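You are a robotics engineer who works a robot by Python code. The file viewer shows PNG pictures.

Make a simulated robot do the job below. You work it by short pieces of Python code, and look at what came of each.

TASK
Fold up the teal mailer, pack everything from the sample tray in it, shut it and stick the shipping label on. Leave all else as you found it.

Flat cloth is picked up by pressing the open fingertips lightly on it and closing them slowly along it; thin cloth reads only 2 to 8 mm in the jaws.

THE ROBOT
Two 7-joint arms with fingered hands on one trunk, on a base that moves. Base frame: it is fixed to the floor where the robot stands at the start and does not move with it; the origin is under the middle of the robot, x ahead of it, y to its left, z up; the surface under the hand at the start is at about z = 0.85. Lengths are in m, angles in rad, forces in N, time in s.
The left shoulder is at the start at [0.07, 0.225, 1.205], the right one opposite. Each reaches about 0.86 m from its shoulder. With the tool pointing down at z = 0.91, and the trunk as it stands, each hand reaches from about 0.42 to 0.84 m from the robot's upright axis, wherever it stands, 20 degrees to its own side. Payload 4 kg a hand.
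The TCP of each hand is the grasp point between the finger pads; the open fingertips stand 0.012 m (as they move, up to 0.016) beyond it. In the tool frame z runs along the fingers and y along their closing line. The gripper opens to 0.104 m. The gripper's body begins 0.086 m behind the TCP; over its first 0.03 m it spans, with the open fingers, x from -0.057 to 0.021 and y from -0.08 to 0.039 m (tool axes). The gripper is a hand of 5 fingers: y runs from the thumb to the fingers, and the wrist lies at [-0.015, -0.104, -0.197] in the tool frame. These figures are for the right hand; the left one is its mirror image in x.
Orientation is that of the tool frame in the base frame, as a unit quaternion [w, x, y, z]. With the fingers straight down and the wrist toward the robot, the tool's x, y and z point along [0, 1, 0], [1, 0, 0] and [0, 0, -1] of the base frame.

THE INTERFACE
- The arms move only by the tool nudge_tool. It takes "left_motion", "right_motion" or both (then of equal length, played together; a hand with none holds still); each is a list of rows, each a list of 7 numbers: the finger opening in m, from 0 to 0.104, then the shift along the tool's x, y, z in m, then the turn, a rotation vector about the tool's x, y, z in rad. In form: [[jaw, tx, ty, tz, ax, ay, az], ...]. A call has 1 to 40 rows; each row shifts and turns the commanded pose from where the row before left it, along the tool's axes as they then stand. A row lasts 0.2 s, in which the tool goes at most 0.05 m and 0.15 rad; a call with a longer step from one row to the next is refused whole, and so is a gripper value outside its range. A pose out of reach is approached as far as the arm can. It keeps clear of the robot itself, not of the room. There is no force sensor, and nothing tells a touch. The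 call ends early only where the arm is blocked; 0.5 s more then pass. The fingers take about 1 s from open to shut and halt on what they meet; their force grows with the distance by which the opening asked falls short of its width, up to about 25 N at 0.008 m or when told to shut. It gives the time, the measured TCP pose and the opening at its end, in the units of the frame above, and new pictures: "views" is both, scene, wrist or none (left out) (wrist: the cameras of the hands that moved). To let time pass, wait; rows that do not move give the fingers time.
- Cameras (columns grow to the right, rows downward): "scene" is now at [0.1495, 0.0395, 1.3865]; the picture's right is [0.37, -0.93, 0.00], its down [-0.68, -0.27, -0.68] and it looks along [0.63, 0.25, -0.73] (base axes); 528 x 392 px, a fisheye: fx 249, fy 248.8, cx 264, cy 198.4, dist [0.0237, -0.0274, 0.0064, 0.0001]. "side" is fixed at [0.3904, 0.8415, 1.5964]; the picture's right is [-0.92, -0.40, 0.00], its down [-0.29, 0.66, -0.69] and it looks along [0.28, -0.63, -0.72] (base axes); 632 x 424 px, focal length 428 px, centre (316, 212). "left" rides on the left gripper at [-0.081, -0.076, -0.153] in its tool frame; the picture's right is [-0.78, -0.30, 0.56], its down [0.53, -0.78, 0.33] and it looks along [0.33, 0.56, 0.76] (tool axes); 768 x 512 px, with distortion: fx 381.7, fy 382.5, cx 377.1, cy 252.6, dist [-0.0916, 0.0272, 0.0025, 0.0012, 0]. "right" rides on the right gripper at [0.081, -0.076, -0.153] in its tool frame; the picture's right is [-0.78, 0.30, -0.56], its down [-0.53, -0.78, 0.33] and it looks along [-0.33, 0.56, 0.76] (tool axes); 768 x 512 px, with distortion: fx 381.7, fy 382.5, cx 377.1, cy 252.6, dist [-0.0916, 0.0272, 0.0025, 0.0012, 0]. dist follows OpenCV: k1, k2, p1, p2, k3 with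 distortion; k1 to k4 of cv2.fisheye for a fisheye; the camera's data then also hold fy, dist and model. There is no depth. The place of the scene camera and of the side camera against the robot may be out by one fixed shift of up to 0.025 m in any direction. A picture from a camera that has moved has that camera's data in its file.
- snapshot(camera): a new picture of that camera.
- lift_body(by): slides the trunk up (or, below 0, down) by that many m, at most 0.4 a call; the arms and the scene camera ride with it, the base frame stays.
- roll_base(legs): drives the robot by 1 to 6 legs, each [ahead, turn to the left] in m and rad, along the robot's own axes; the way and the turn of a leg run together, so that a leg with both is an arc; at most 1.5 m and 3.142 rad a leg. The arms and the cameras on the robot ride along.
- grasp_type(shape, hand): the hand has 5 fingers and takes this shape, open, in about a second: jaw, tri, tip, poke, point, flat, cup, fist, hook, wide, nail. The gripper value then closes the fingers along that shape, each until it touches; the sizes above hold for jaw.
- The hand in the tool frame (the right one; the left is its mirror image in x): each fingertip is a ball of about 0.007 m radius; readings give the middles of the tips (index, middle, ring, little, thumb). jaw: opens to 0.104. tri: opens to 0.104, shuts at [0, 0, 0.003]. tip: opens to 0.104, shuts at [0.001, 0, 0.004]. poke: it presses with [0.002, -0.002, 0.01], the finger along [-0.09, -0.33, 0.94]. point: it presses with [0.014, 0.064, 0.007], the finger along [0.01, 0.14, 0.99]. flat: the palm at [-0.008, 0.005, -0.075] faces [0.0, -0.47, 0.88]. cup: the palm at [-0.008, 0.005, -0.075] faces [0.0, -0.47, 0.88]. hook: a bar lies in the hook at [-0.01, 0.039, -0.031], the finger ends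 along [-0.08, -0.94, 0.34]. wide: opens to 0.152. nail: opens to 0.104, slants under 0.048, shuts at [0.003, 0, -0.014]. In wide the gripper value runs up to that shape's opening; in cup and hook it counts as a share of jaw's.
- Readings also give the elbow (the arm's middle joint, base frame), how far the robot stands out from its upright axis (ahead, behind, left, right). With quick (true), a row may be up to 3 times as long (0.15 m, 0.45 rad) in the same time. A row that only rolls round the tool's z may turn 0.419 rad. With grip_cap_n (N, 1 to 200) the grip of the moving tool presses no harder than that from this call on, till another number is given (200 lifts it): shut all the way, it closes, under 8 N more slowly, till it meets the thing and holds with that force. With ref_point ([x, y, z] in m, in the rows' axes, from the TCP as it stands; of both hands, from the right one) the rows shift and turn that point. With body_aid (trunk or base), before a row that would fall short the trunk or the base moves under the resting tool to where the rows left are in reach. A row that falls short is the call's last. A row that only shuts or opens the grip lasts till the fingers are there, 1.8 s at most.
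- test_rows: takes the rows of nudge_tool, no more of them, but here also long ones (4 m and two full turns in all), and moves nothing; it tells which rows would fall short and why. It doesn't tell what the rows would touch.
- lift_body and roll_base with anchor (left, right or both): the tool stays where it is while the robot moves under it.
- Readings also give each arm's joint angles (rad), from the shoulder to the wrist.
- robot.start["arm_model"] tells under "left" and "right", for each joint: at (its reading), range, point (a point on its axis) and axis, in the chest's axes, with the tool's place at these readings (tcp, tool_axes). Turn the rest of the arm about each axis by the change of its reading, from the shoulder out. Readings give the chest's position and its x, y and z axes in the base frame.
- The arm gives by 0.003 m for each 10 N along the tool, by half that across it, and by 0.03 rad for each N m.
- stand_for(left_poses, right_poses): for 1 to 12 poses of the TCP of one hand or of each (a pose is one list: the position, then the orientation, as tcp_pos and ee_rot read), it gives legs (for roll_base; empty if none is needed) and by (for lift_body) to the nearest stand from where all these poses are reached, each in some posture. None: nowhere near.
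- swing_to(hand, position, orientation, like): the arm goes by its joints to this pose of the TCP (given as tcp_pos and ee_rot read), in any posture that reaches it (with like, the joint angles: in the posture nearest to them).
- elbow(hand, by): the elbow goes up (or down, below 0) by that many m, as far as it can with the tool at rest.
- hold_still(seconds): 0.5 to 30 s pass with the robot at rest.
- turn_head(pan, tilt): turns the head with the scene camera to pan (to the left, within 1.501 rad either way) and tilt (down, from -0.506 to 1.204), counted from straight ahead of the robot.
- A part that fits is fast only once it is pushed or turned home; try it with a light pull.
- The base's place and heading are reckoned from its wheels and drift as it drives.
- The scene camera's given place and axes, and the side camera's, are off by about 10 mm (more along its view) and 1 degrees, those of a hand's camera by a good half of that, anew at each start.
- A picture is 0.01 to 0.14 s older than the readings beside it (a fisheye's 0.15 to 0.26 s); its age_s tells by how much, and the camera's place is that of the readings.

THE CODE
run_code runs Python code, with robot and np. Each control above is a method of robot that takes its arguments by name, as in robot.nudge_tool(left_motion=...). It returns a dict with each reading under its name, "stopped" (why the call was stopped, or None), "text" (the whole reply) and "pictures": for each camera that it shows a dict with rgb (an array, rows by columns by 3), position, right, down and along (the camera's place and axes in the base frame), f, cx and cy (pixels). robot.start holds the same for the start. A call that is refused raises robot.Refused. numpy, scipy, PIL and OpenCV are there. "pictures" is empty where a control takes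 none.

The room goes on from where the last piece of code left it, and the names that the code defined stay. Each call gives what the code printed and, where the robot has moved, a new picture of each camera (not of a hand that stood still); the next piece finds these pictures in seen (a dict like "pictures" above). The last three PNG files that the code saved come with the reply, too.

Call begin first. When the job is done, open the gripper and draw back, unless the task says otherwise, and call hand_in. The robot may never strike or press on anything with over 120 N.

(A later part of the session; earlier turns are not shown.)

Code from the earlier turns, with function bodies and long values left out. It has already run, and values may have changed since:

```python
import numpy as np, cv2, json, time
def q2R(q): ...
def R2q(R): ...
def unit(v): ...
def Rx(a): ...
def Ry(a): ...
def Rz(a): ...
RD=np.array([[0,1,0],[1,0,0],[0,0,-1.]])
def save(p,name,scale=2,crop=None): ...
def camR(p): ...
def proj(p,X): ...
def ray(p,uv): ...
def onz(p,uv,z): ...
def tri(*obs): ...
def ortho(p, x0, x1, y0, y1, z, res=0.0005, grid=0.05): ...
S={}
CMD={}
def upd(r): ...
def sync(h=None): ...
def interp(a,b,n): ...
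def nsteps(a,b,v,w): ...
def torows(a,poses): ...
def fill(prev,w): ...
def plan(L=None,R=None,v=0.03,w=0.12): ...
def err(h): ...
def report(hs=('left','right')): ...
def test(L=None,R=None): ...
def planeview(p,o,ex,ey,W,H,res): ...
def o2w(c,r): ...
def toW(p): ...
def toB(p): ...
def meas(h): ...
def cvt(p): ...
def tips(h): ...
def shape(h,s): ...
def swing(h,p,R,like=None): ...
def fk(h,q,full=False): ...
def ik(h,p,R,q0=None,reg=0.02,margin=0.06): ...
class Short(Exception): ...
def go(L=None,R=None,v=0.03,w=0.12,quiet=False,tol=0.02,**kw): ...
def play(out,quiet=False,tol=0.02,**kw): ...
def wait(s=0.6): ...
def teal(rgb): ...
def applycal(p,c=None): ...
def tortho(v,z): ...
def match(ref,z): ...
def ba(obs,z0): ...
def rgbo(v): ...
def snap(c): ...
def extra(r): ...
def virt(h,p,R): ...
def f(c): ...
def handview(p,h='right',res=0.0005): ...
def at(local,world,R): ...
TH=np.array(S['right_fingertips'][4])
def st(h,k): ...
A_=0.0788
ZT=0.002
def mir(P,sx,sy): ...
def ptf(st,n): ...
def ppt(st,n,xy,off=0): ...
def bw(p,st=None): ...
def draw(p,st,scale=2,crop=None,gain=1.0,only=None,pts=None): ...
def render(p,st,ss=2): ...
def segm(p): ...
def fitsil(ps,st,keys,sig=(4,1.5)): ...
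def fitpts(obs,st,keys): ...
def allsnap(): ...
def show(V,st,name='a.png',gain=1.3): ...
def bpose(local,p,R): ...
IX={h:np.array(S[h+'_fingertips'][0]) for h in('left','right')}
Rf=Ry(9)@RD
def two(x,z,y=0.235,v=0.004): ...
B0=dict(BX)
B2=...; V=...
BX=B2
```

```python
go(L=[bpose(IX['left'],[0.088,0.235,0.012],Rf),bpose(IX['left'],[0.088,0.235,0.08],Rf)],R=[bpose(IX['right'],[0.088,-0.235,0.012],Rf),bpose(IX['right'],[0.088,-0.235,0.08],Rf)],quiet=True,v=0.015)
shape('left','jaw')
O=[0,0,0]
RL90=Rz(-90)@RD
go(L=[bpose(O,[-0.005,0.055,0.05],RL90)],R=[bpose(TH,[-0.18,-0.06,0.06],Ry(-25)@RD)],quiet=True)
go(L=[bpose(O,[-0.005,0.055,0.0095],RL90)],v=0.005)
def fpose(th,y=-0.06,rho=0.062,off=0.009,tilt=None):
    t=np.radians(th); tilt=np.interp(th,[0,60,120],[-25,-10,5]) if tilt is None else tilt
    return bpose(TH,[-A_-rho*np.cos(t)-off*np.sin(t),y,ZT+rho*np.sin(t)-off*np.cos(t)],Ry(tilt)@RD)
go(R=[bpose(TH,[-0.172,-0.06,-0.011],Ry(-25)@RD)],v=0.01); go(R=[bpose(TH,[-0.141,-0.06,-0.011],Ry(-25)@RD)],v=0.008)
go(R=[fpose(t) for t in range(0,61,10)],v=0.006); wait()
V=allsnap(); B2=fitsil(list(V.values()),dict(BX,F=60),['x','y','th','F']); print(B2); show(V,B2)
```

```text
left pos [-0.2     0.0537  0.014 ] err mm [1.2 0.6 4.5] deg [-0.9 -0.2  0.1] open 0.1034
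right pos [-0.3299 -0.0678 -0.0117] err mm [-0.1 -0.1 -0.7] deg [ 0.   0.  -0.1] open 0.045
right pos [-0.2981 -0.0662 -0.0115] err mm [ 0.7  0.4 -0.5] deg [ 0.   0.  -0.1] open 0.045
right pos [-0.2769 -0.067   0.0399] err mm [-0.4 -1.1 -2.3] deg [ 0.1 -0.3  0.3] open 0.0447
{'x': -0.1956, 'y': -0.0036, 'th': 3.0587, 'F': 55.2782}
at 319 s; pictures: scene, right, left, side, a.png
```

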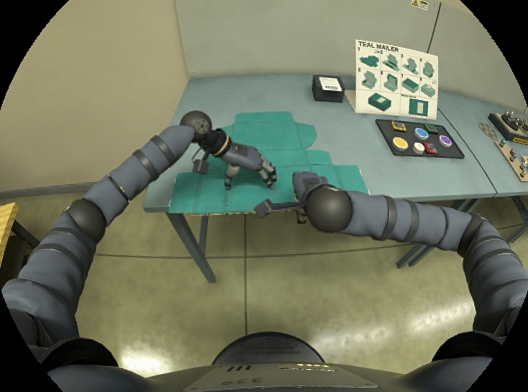

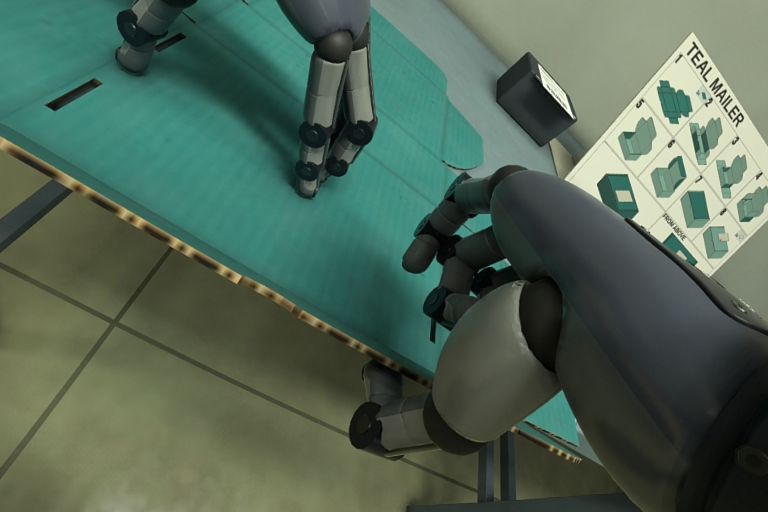

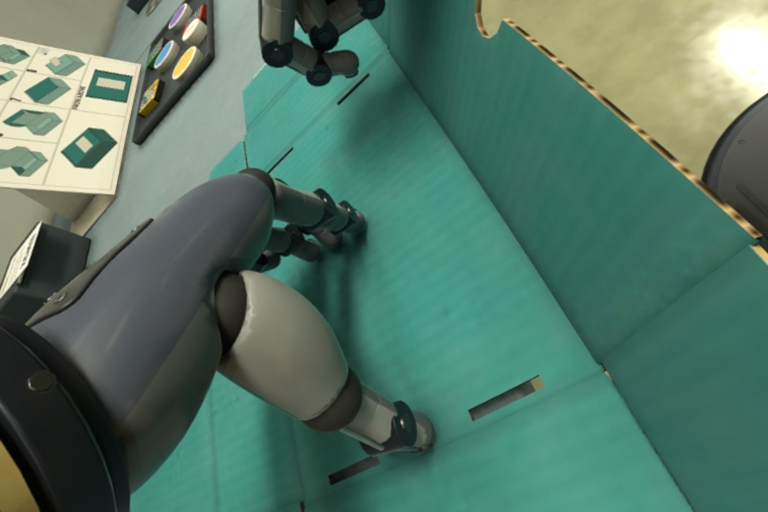

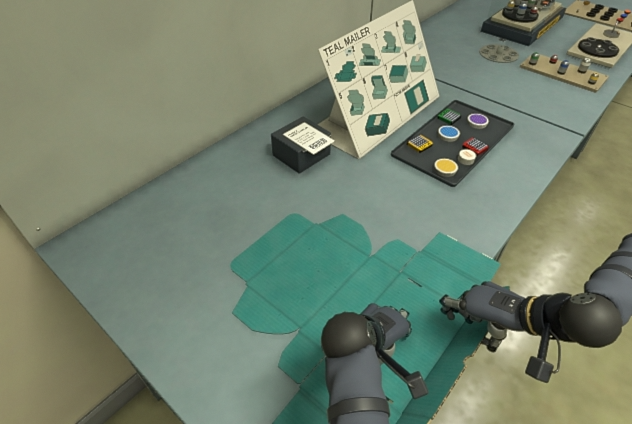

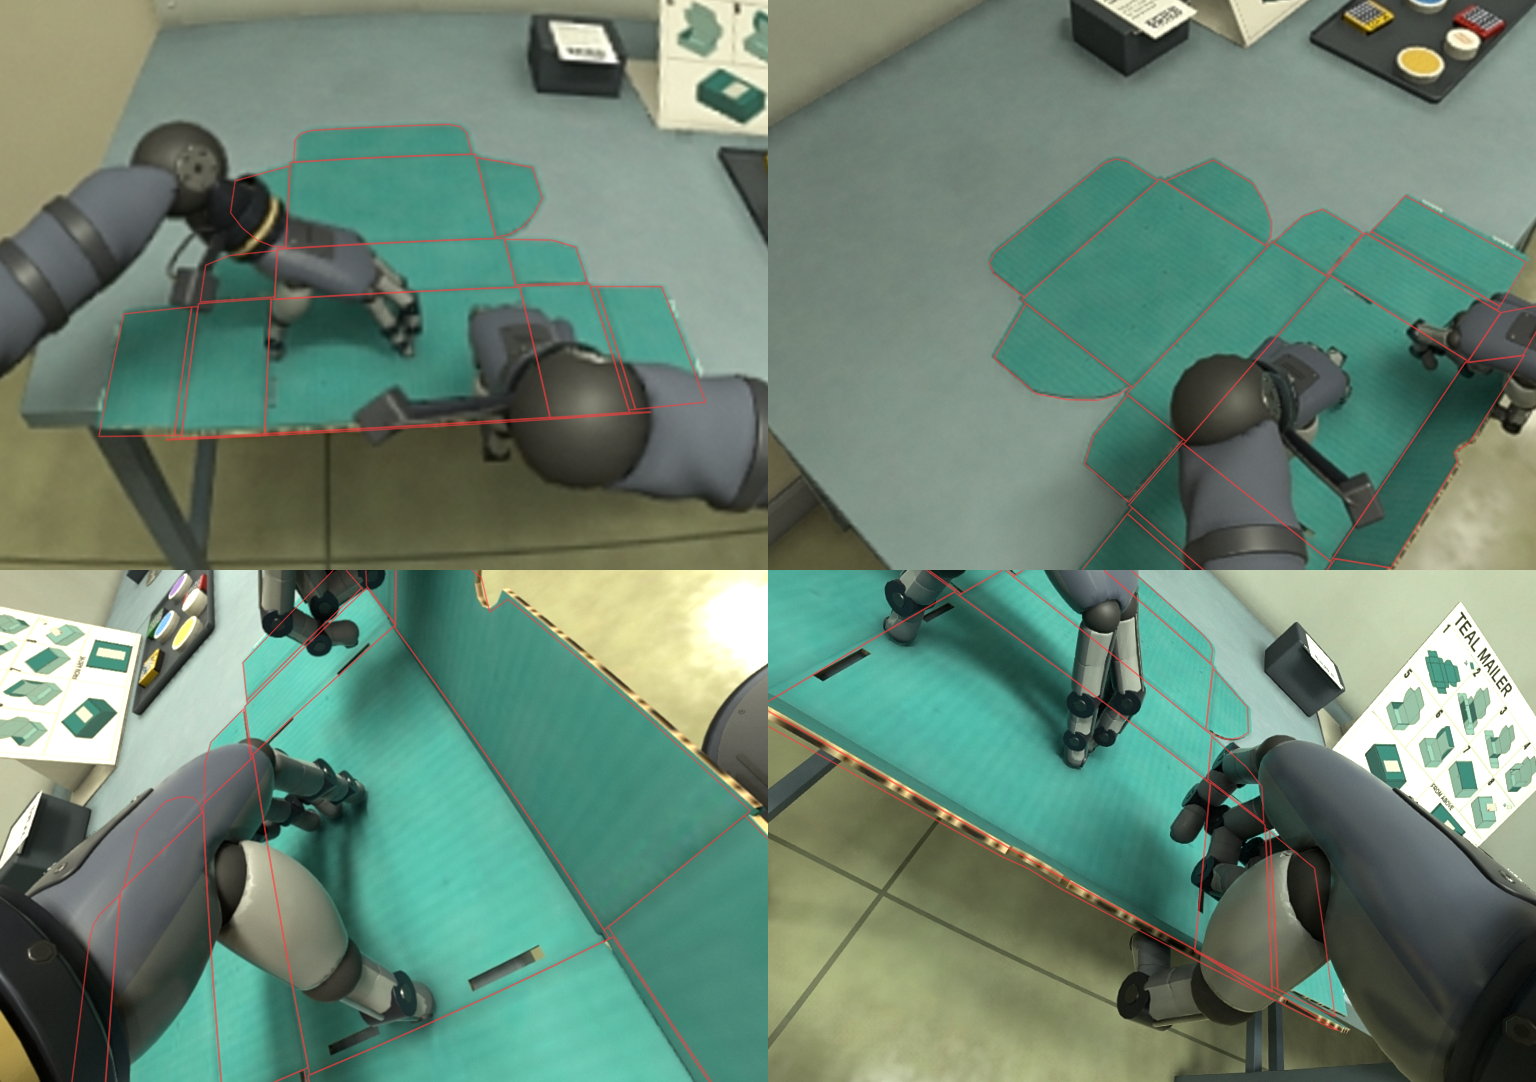

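```python
BX=B2
def measF(g):
    V=allsnap(); best=None
    s_=fitsil([V['left'],V['side'],V['scene']],dict(BX,F=g),['x','y','th','F'],sig=(8,3,1.5)); return V,s_
go(R=[fpose(t) for t in range(50,9,-10)],v=0.008,quiet=True); wait(1)
V,s_=measF(25); print('after 55:',s_); a=draw(V['left'],s_,1)
go(R=[fpose(t) for t in range(20,101,10)],v=0.008,quiet=True); wait()
V,s_=measF(95); print('held:',s_); b=draw(V['left'],s_,1)
go(R=[fpose(t) for t in range(90,29,-10)],v=0.008,quiet=True); wait(1)
V,s_=measF(60); print('after:',s_); c=draw(V['left'],s_,1)
wait(5)
V,s_=measF(60); print('later:',s_); d=draw(V['left'],s_,1)
save(np.vstack([np.hstack([a,b]),np.hstack([c,d])]),'a.png',1)
```

```text
after 55: {'x': -0.1943, 'y': -0.0029, 'th': 2.837, 'F': 27.7326}
held: {'x': -0.1946, 'y': -0.0033, 'th': 3.2559, 'F': 98.4603}
after: {'x': -0.1964, 'y': -0.0035, 'th': 3.5895, 'F': 52.3909}
later: {'x': -0.1964, 'y': -0.0034, 'th': 3.5886, 'F': 52.3469}
at 339 s; pictures: scene, right, left, side, a.png
```

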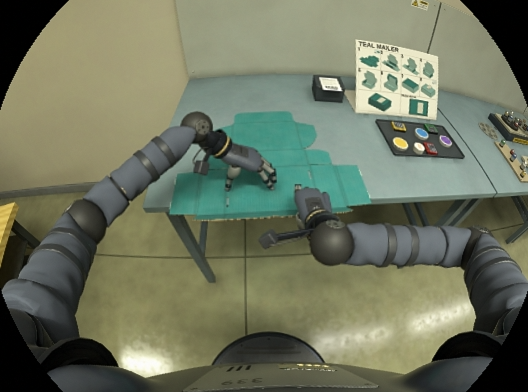

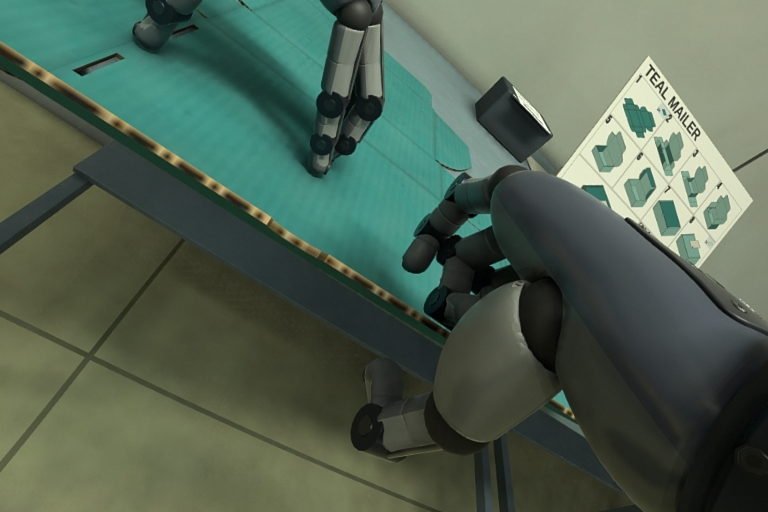

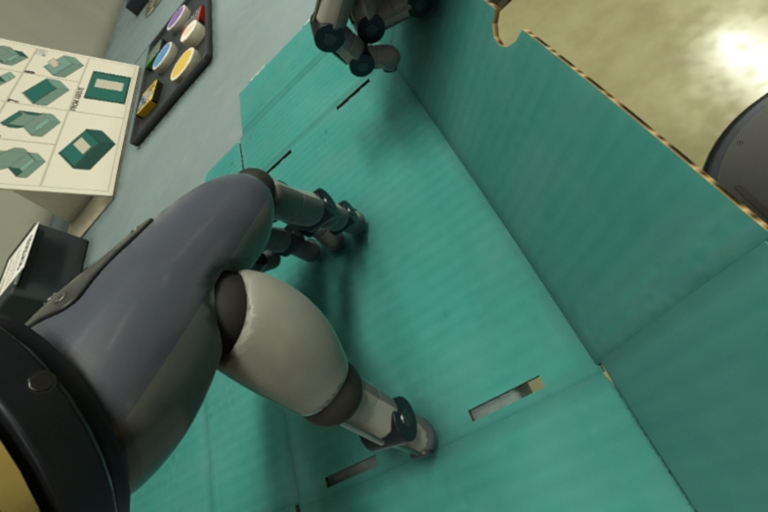

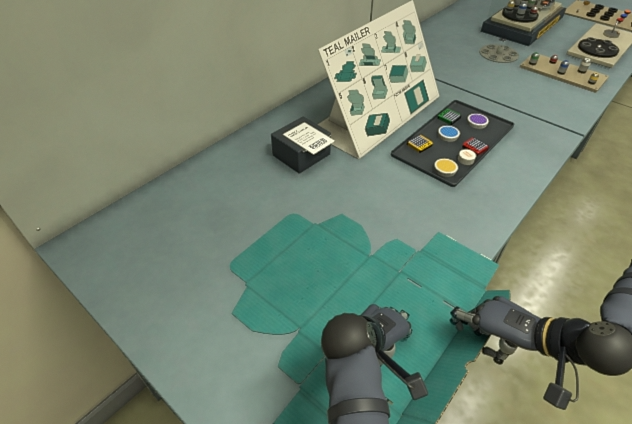

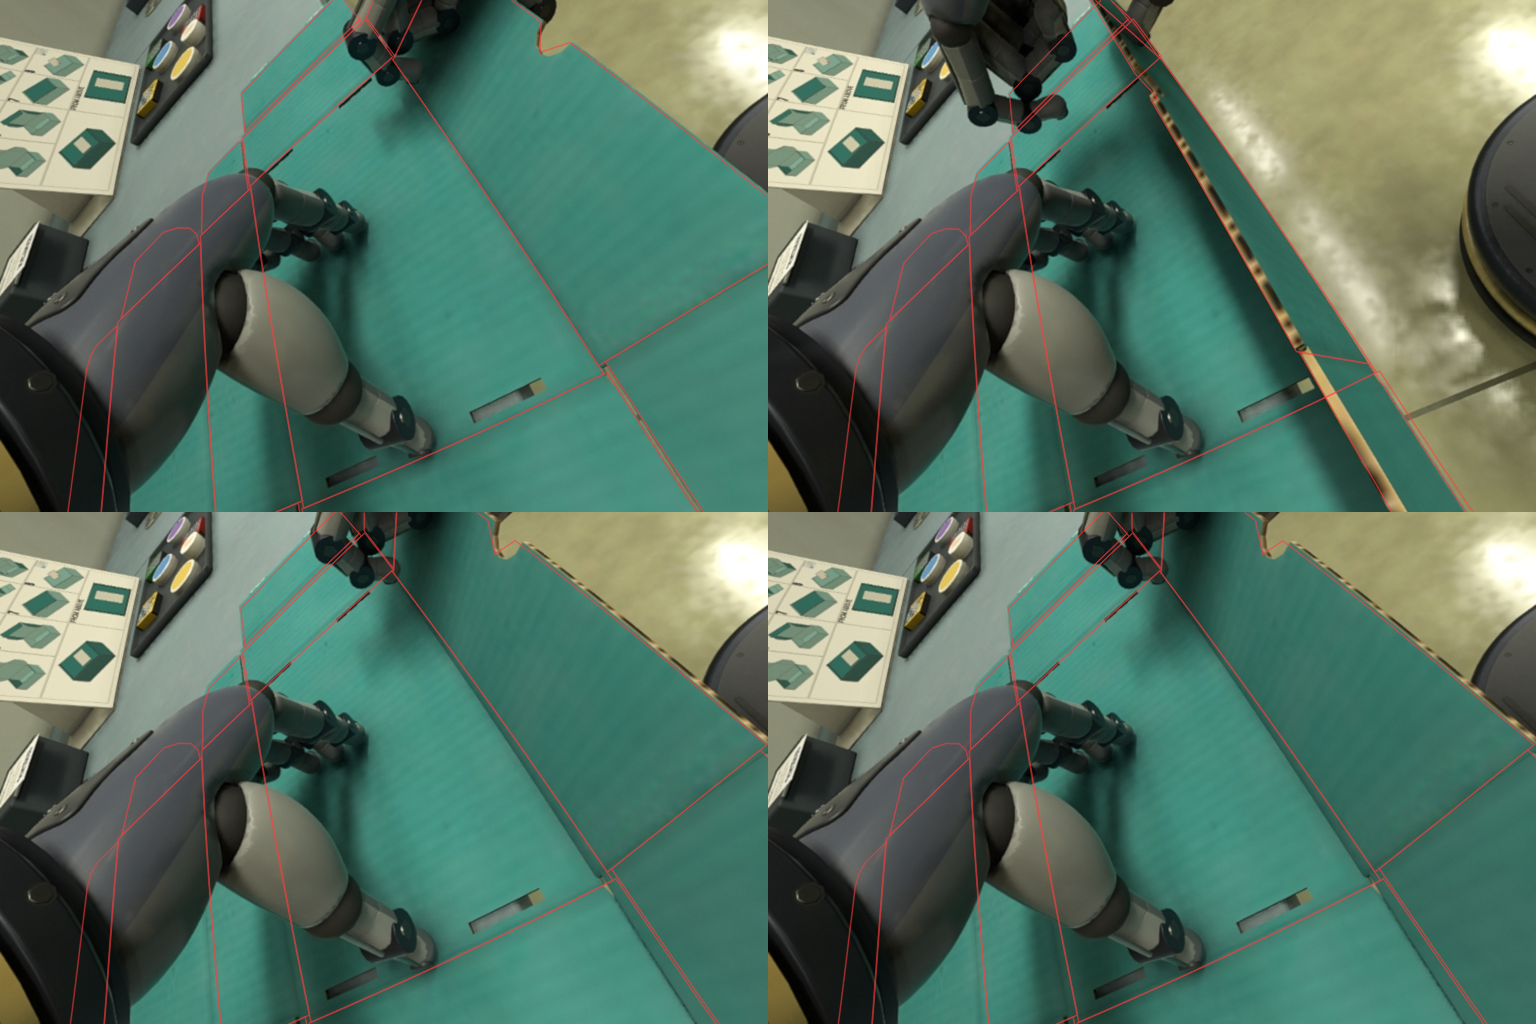

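```python
BX=dict(s_,x=-0.195)
go(L=[bpose(O,[-0.005,0.055,0.025],RL90),bpose(O,[0.04,0.055,0.025],RL90)],quiet=True,v=0.015); go(L=[bpose(O,[0.04,0.055,0.0095],RL90)],v=0.005,quiet=True)
tl=lambda t:np.interp(t,[0,60,120,170],[-25,-10,0,-5])
go(R=[fpose(t,tilt=tl(t)) for t in range(40,141,10)],v=0.008); wait()
V,s_=measF(138); print('held:',s_); a=draw(V['left'],s_,1)
go(R=[fpose(t,tilt=tl(t)) for t in range(130,49,-10)],v=0.008,quiet=True); wait(1)
V,s_=measF(72); print('after:',s_); b=draw(V['left'],s_,1)
go(R=[fpose(t,tilt=tl(t)) for t in list(range(60,161,10))+[168]],v=0.008); wait()
V,s_=measF(166); print('held:',s_); c=draw(V['left'],s_,1)
go(R=[fpose(t,tilt=tl(t)) for t in range(160,69,-10)],v=0.008,quiet=True); wait(1)
V,s_=measF(88); print('after:',s_); d=draw(V['left'],s_,1)
save(np.vstack([np.hstack([a,b]),np.hstack([c,d])]),'a.png',1)
```

```text
right pos [-0.1957 -0.0649  0.0367] err mm [0.9 0.1 1.5] deg [ 0.2 -0.3 -0.1] open 0.0452
held: {'x': -0.1869, 'y': -0.0052, 'th': 5.6726, 'F': 149.899}
after: {'x': -0.1898, 'y': -0.0076, 'th': 6.6587, 'F': 68.7788}
right pos [-0.1851 -0.0631  0.0297] err mm [-6.2  0.9 17.9] deg [0.2 0.1 0.2] open 0.0444
held: {'x': -0.1783, 'y': -0.0039, 'th': 8.0141, 'F': 166.0859}
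after: {'x': -0.1904, 'y': -0.008, 'th': 9.1899, 'F': 133.0438}
at 365 s; pictures: scene, right, left, side, a.png
```

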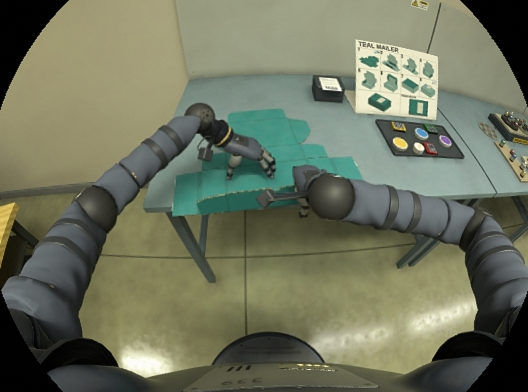

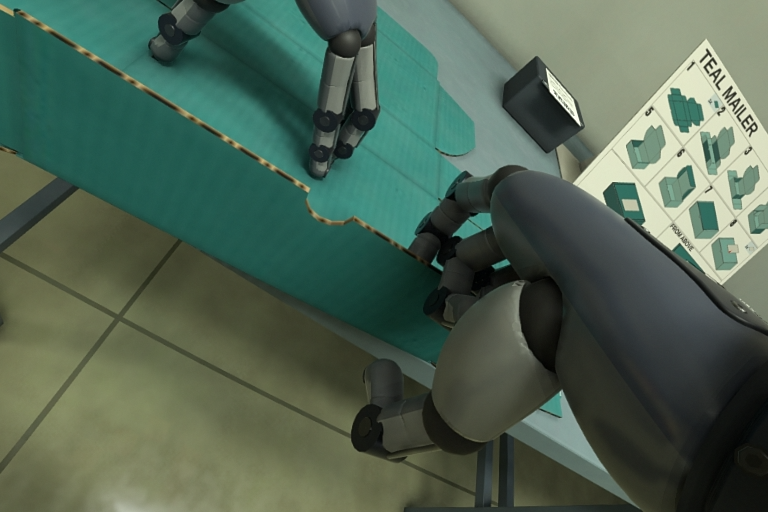

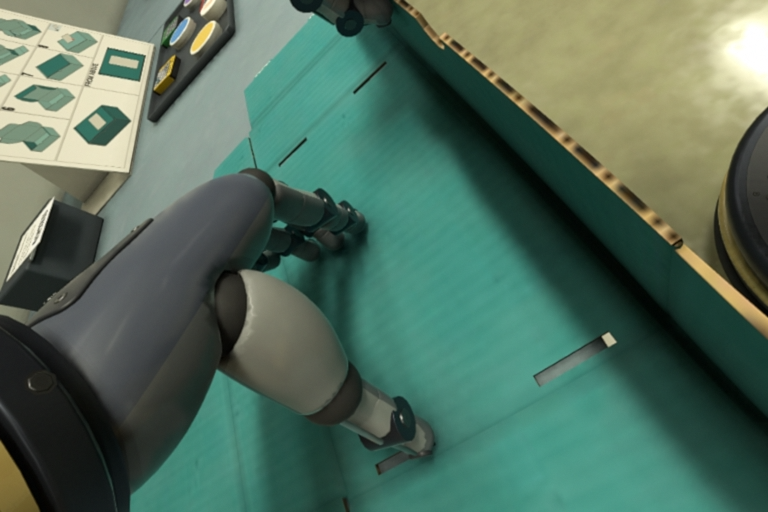

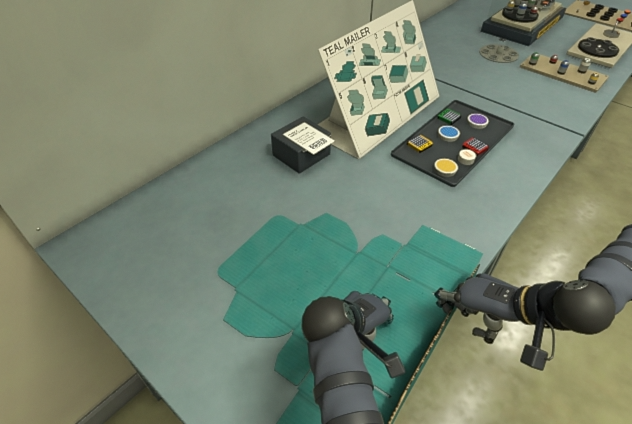

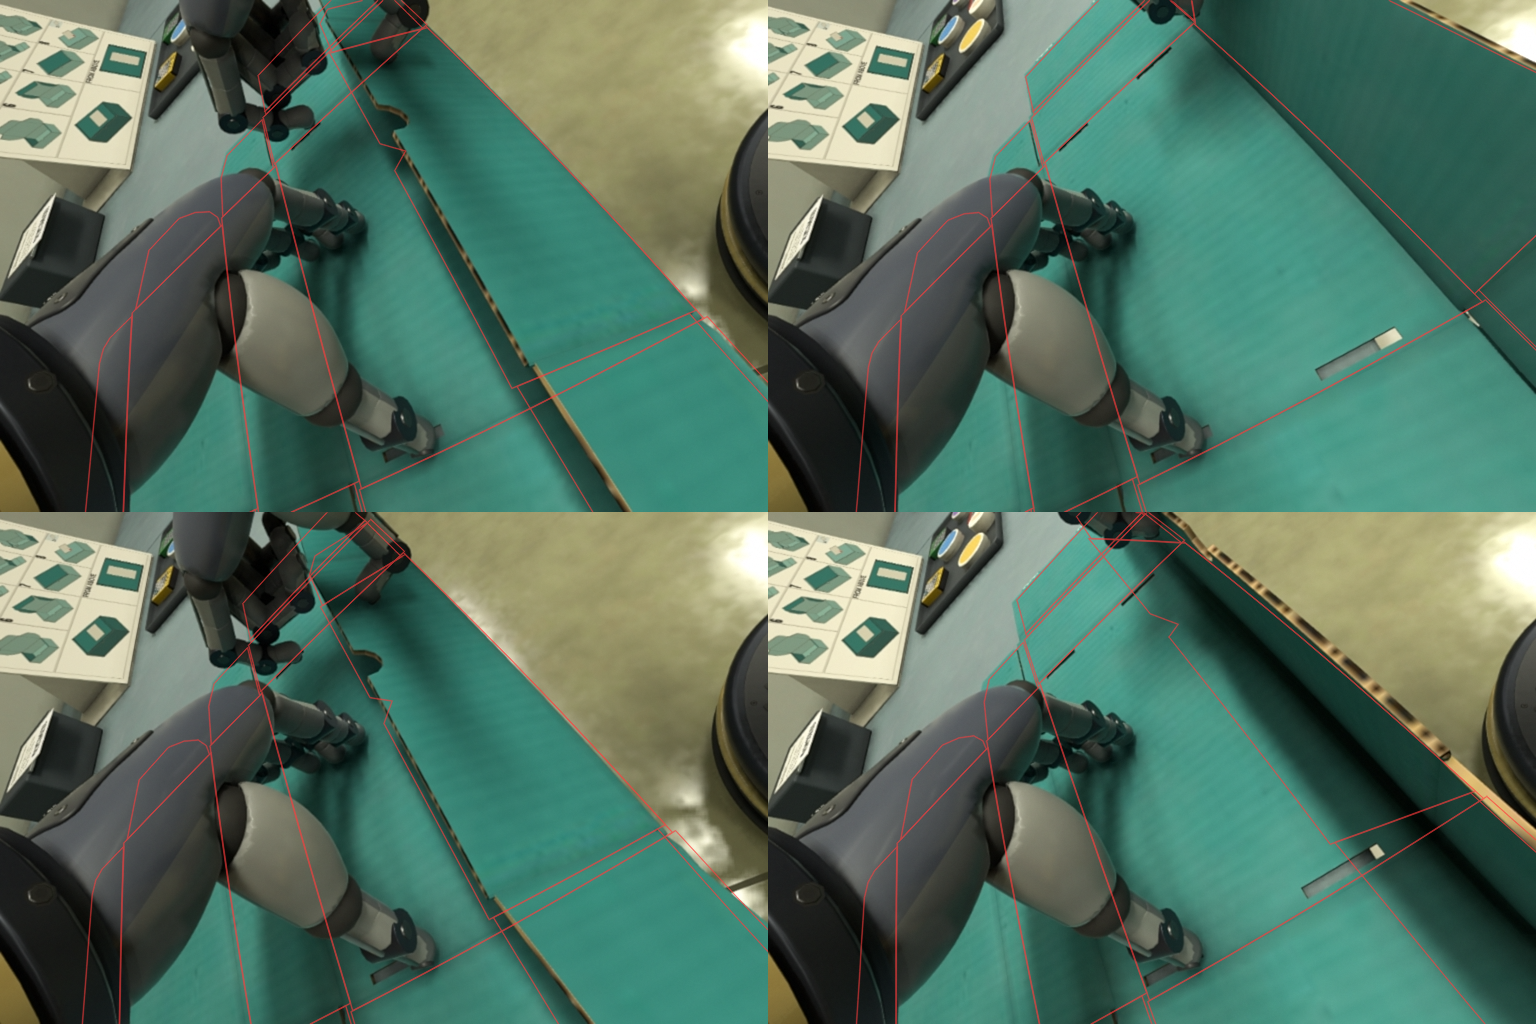

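```python
V=allsnap()
BX=fitsil([V['side'],V['scene']],dict(s_,F=100),['x','y','th']); print(BX)
s_=fitpts([(V['left'],'F',(-.151,.12),(678,243)),(V['left'],'F',(-.151,.011),(445,36)),(V['right'],'F',(-.151,.12),(17,11)),(V['right'],'F',(-.151,.011),(309,189)),(V['right'],'F',(-.151,-.011),(353,218)),(V['left'],'base',(-.025,.115),(534,377)),(V['left'],'base',(-.058,.12),(617,343))],BX,['x','y','th','F']); print(s_)
show(V,s_); print(tips('right')); report()
```

```text
{'x': -0.1765, 'y': -0.0055, 'th': 7.9235, 'F': 100}
resid [ 0.3  0.5 -0.4  3.   1.7 10.2 -0.2  8.4 -0.   6.4  0.5  0.6  0.3  1.4]
{'x': -0.1759, 'y': -0.0049, 'th': 7.883, 'F': 90.7104}
[[-0.24   -0.0664  0.0676]
 [-0.278  -0.0778  0.0939]
 [-0.2801 -0.0943  0.1019]
 [-0.2822 -0.1063  0.1086]
 [-0.2988 -0.0692  0.0584]]
left pos [-0.159   0.0515  0.0129] err mm [-0.4 -2.5  3.4] deg [-1.  -0.1 -0. ] open 0.0985
right pos [-0.2665 -0.0685  0.0485] err mm [-0.   0.9  1.2] deg [-0.  -0.6 -0.3] open 0.0449
at 365 s; pictures: a.png
```

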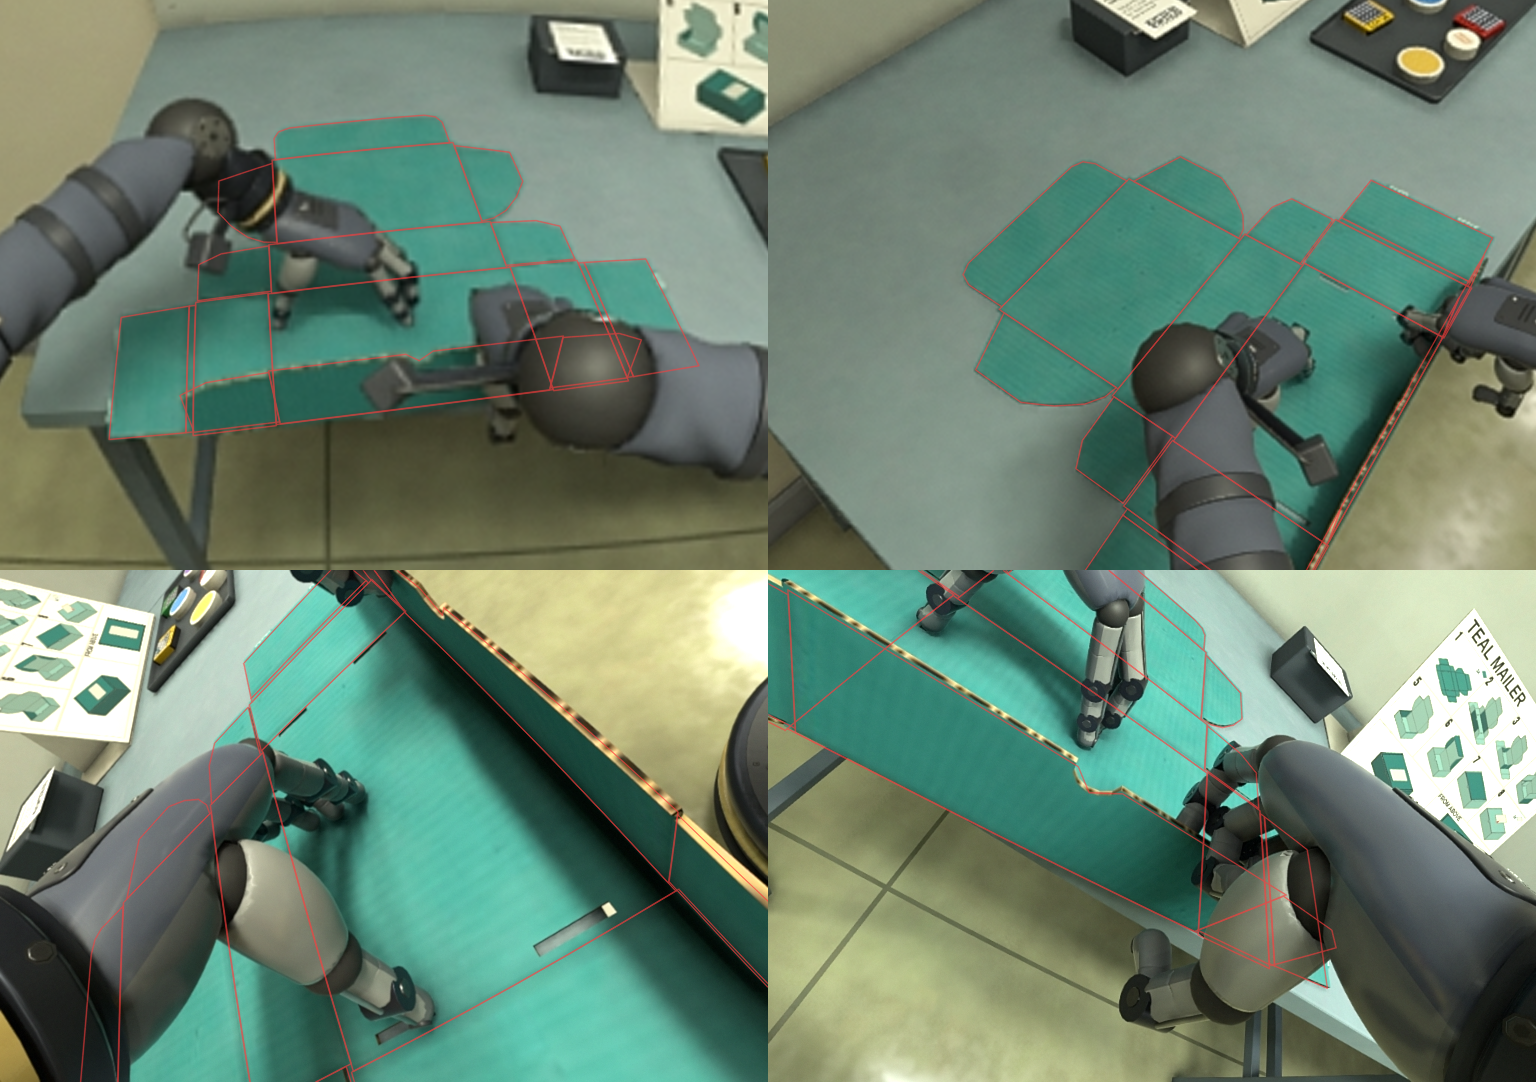

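```python
BX=s_
p,R=CMD['right'][:2]
go(R=[(p+[0.015,0,0.0],R),(p+[0.015,0,0.06],R),(p+[0.0,-0.05,0.1],R)],v=0.01); wait(1)
V=allsnap(); show(V,BX)
```

```text
right pos [-0.2677 -0.1203  0.1462] err mm [-1.2 -0.9 -1.1] deg [ 0.1 -0.2 -0. ] open 0.0437
at 370 s; pictures: scene, right, side, a.png
```

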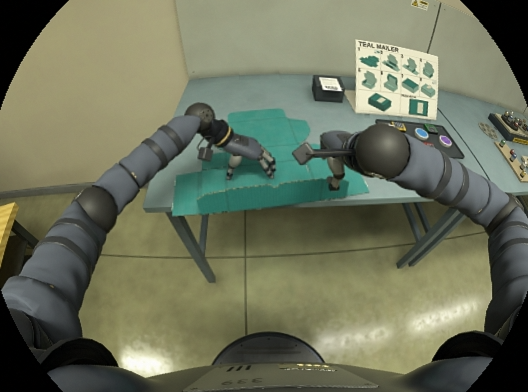

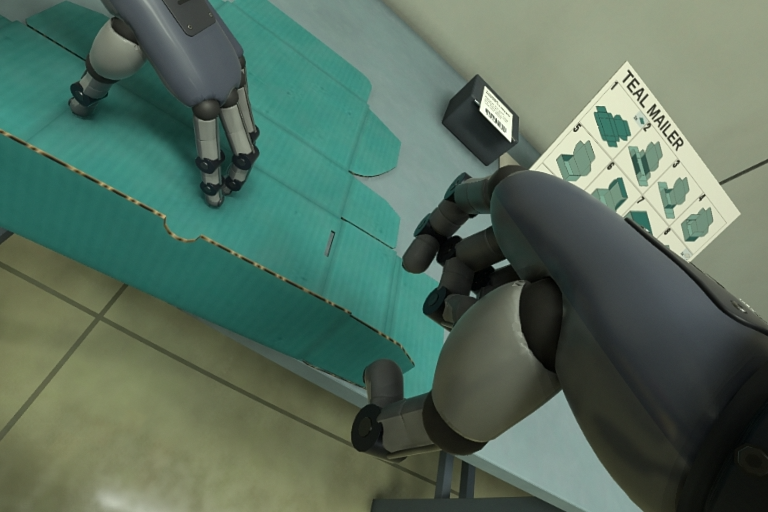

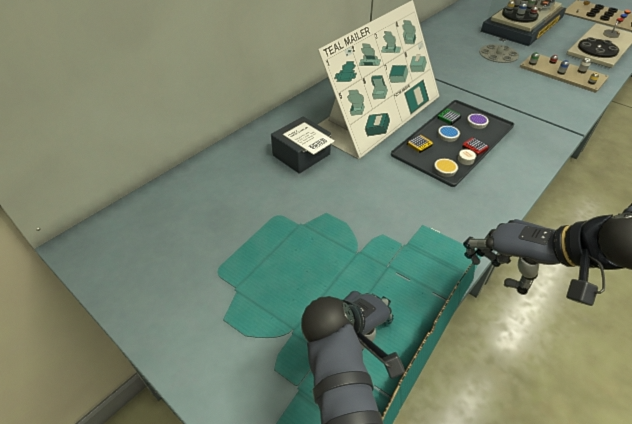

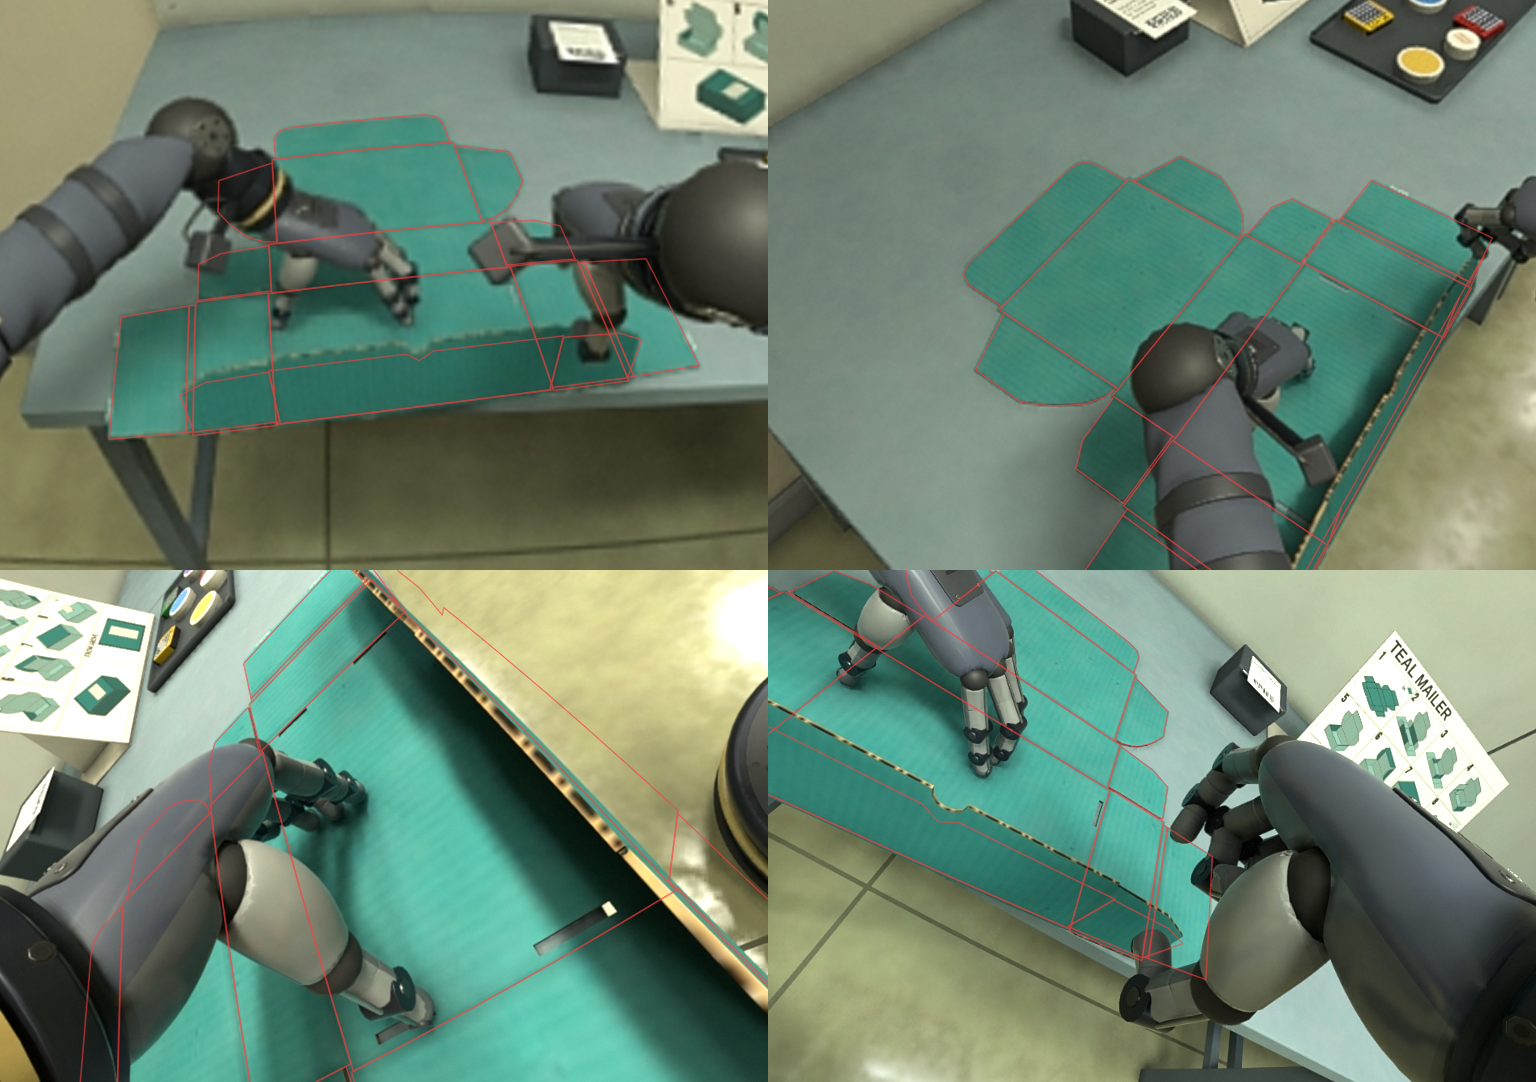

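```python
lib7=r'''
def tanmap(p):
    if 'tan' in p: return p['tan']
    f=cv2.GaussianBlur(p['rgb'].astype(np.float32),(0,0),0.7)+6
    g=(f[...,0]-f[...,1])/(f[...,0]+f[...,1])
    k=13 if p['name'] in('left','right') else 5
    th=cv2.morphologyEx(g,cv2.MORPH_TOPHAT,cv2.getStructuringElement(cv2.MORPH_ELLIPSE,(k,k)))
    p['tan']=cv2.GaussianBlur(np.clip(th,0,0.25),(0,0),1.0); return p['tan']
FREE={'F':[((-.1525,-.118),(-.1525,-.013)),((-.1525,.013),(-.1525,.118))],'tuck':[((.373,-.087),(.373,.087)),((.31,.107),(.353,.107)),((.31,-.107),(.353,-.107))]}
for n,s in(('L',1),('R',-1)):
    for e,sx in(('eF',-1),('eB',1)):
        FREE[e+n]=[((sx*.151,s*.123),(sx*.148,s*.171)),((sx*.148,s*.171),(sx*.136,s*.195)),((sx*.136,s*.195),(sx*.085,s*.195))]
    FREE['d'+n]=[((.218,s*.1755),(.277,s*.1755)),((.277,s*.1755),(.299,s*.111)),((.19,s*.16),(.218,s*.1755))]
    FREE['i'+n]=[((-.073,s*.2742),(.073,s*.2742)),((-.076,s*.2032),(-.0735,s*.2742)),((.076,s*.2032),(.0735,s*.2742))]
    FREE['o'+n]=[((-.08,s*.125),(-.08,s*.196)),((.08,s*.125),(.08,s*.196))]
def escore(ps,st,pans):
    tot=0
    X=np.concatenate([ppt(st,n,np.linspace(a,b,max(3,int(np.hypot(a[0]-b[0],a[1]-b[1])/0.004)))) for n in pans for a,b in FREE[n]])
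    for p in ps:
        c=(X-p['position'])@camR(p).T; ok=(c[:,2]>0.02)&(np.hypot(c[:,0],c[:,1])<1.6*c[:,2])
        uv=proj(p,X).astype(np.float32); tot+=(cv2.remap(tanmap(p),uv[:,:1],uv[:,1:],cv2.INTER_LINEAR).ravel()*ok).sum()
    return tot/len(X)
def scan(V,st,key,lo,hi,pans=None,step=0.5,quiet=False):
    ps=list(V.values()) if isinstance(V,dict) else V
    A=np.arange(lo,hi,step); sc=np.array([escore(ps,dict(st,**{key:a}),pans or [key]) for a in A]); i=sc.argmax()
    if not quiet: print('scan',key,A[i],'score %.3f median %.3f'%(sc[i],np.median(sc)))
    st[key]=float(A[i]); return A[i]
'''
open('lib7.py','w').write(lib7); exec(lib7)
ZT=0.003
scan(V,BX,'F',60,130)
go(L=[bpose(O,[0.04,0.055,0.1],RL90)],R=[([-0.15,-0.3,0.15],RD)],v=0.02,quiet=True)
def wallpose(n,xy,R,st=None,off=0):
    st=st or BX; return (ppt(st,n,xy,off),R)
Rp=Rz(BX['th'])@Ry(BX['F']-90)@RD
pp=ppt(BX,'F',(-0.132,0.025))
go(L=[(pp+[0,0,0.08],Rp,0.06)]); wait()
V=allsnap(); BX=fitsil([V['side'],V['scene'],V['right']],BX,['x','y','th']); scan(V,BX,'F',60,130); scan(V,BX,'eFL',-30,30); scan(V,BX,'eFR',-30,30); print(BX); show(V,BX)
```

```text
scan F 101.0 score 0.520 median 0.014
left pos [-0.2453  0.0104  0.1359] err mm [ 2.  -0.1  0.7] deg [-0.  -0.2  0.2] open 0.0611
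scan F 101.5 score 0.338 median 0.010
scan eFL -2.5 score 0.147 median 0.034
scan eFR -2.0 score 0.247 median 0.043
{'x': -0.1769, 'y': -0.005, 'th': 7.8621, 'F': 101.5, 'eFL': -2.5, 'eFR': -2.0}
at 376 s; pictures: scene, right, left, side, a.png
```

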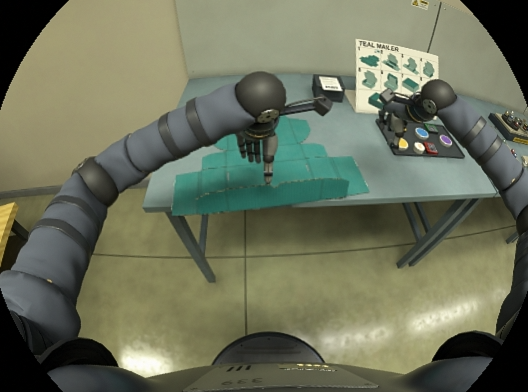

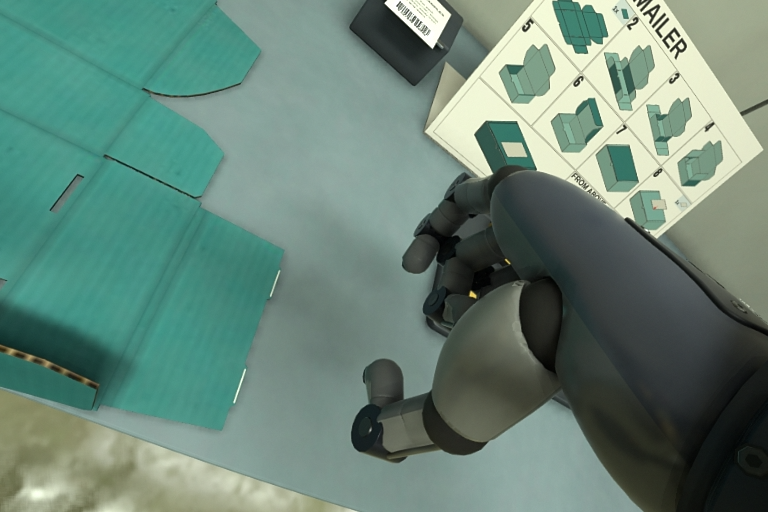

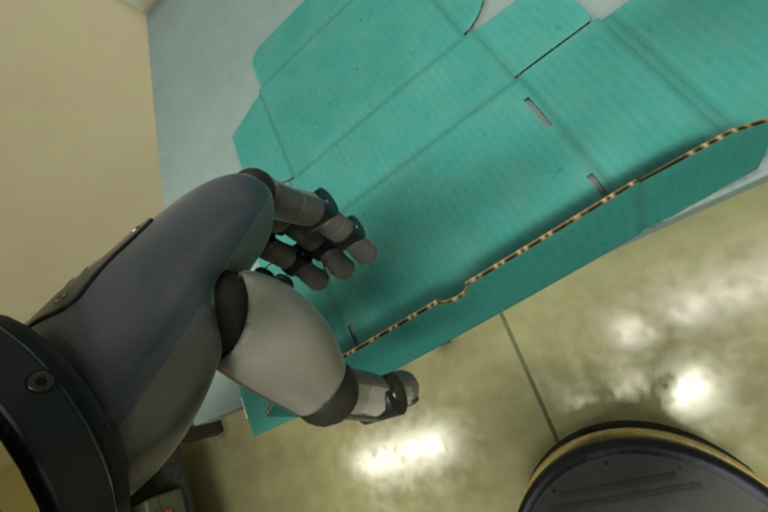

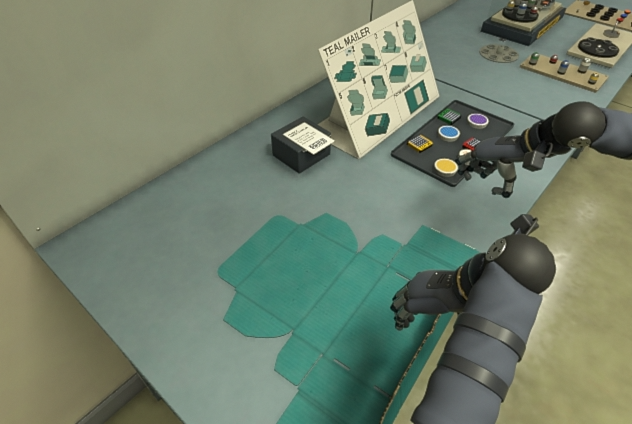

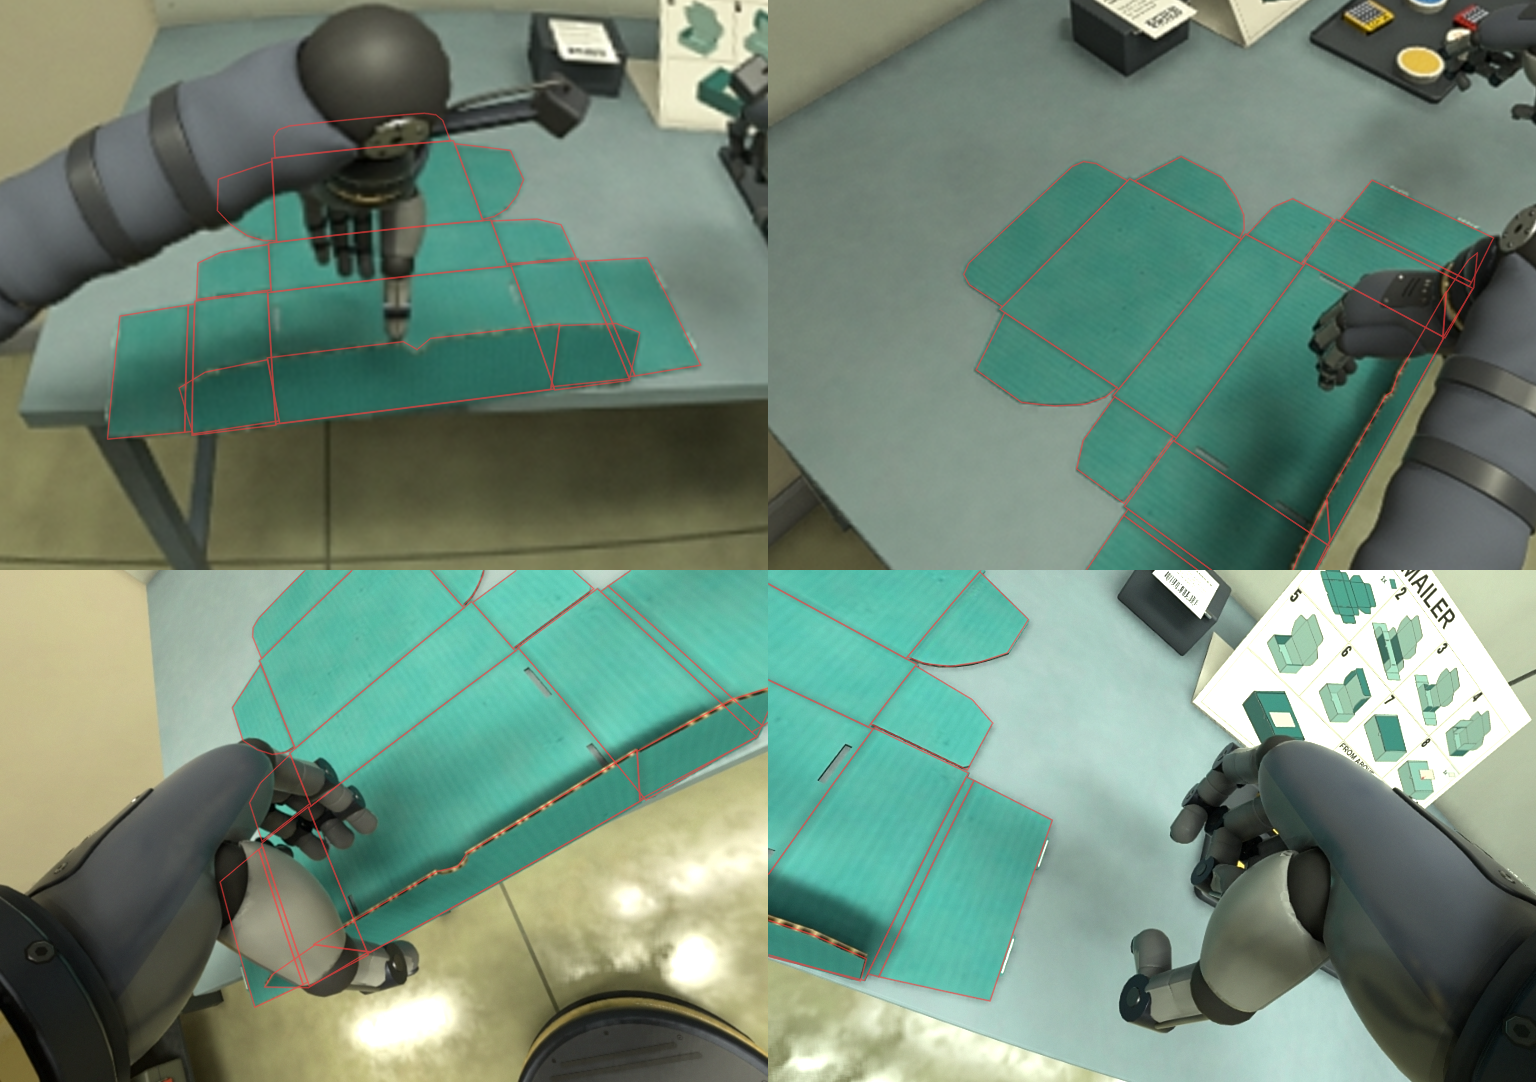

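```python
pp=ppt(BX,'F',(-0.134,0.025))
go(L=[(pp,Rp,0.04)],v=0.012,quiet=True); go(L=[(None,None,0.0)],grip_cap_n=15); wait(0.8); print(S['left_opening'],S['left_fingertips'])
def attach(h,n,st=None):
    R,t=ptf(st or BX,n); return n,R.T@(CMD[h][0]-t),R.T@CMD[h][1]
def follow(att,st):
    R,t=ptf(st,att[0]); return (t+R@att[1],R@att[2])
def lerp(a,b,t): return {k:a.get(k,0)+(b.get(k,a.get(k,0))-a.get(k,0))*t for k in set(a)|set(b)}
att=attach('left','F'); B1=dict(BX,x=-0.195,y=0.0,th=1.0)
go(L=[follow(att,lerp(BX,B1,t)) for t in np.linspace(0.1,1,10)],v=0.01); wait()
V=allsnap(); BX=fitsil([V['side'],V['scene'],V['right']],B1,['x','y','th']); scan(V,BX,'F',60,130); print(BX); show(V,BX)
```

```text
left pos [-0.2471  0.0097  0.0569] err mm [ 0.4 -0.8 -0.2] deg [-0.1  0.1 -0.1] open 0.0
0.0 [[-0.0073, 0.0037, 0.0031], [0.0109, 0.0043, 0.0023], [0.0271, 0.0046, -0.0002], [0.0435, 0.0019, -0.0119], [0.0003, -0.0085, 0.003]]
left pos [-0.2617  0.0242  0.0569] err mm [ 1.5  0.4 -0.2] deg [-0.3 -0.   0.3] open 0.0
scan F 105.0 score 0.163 median 0.016
{'x': -0.1955, 'y': 0.0095, 'th': 6.5143, 'F': 105.0, 'eFL': -2.5, 'eFR': -2.0}
at 384 s; pictures: scene, left, side, a.png
```

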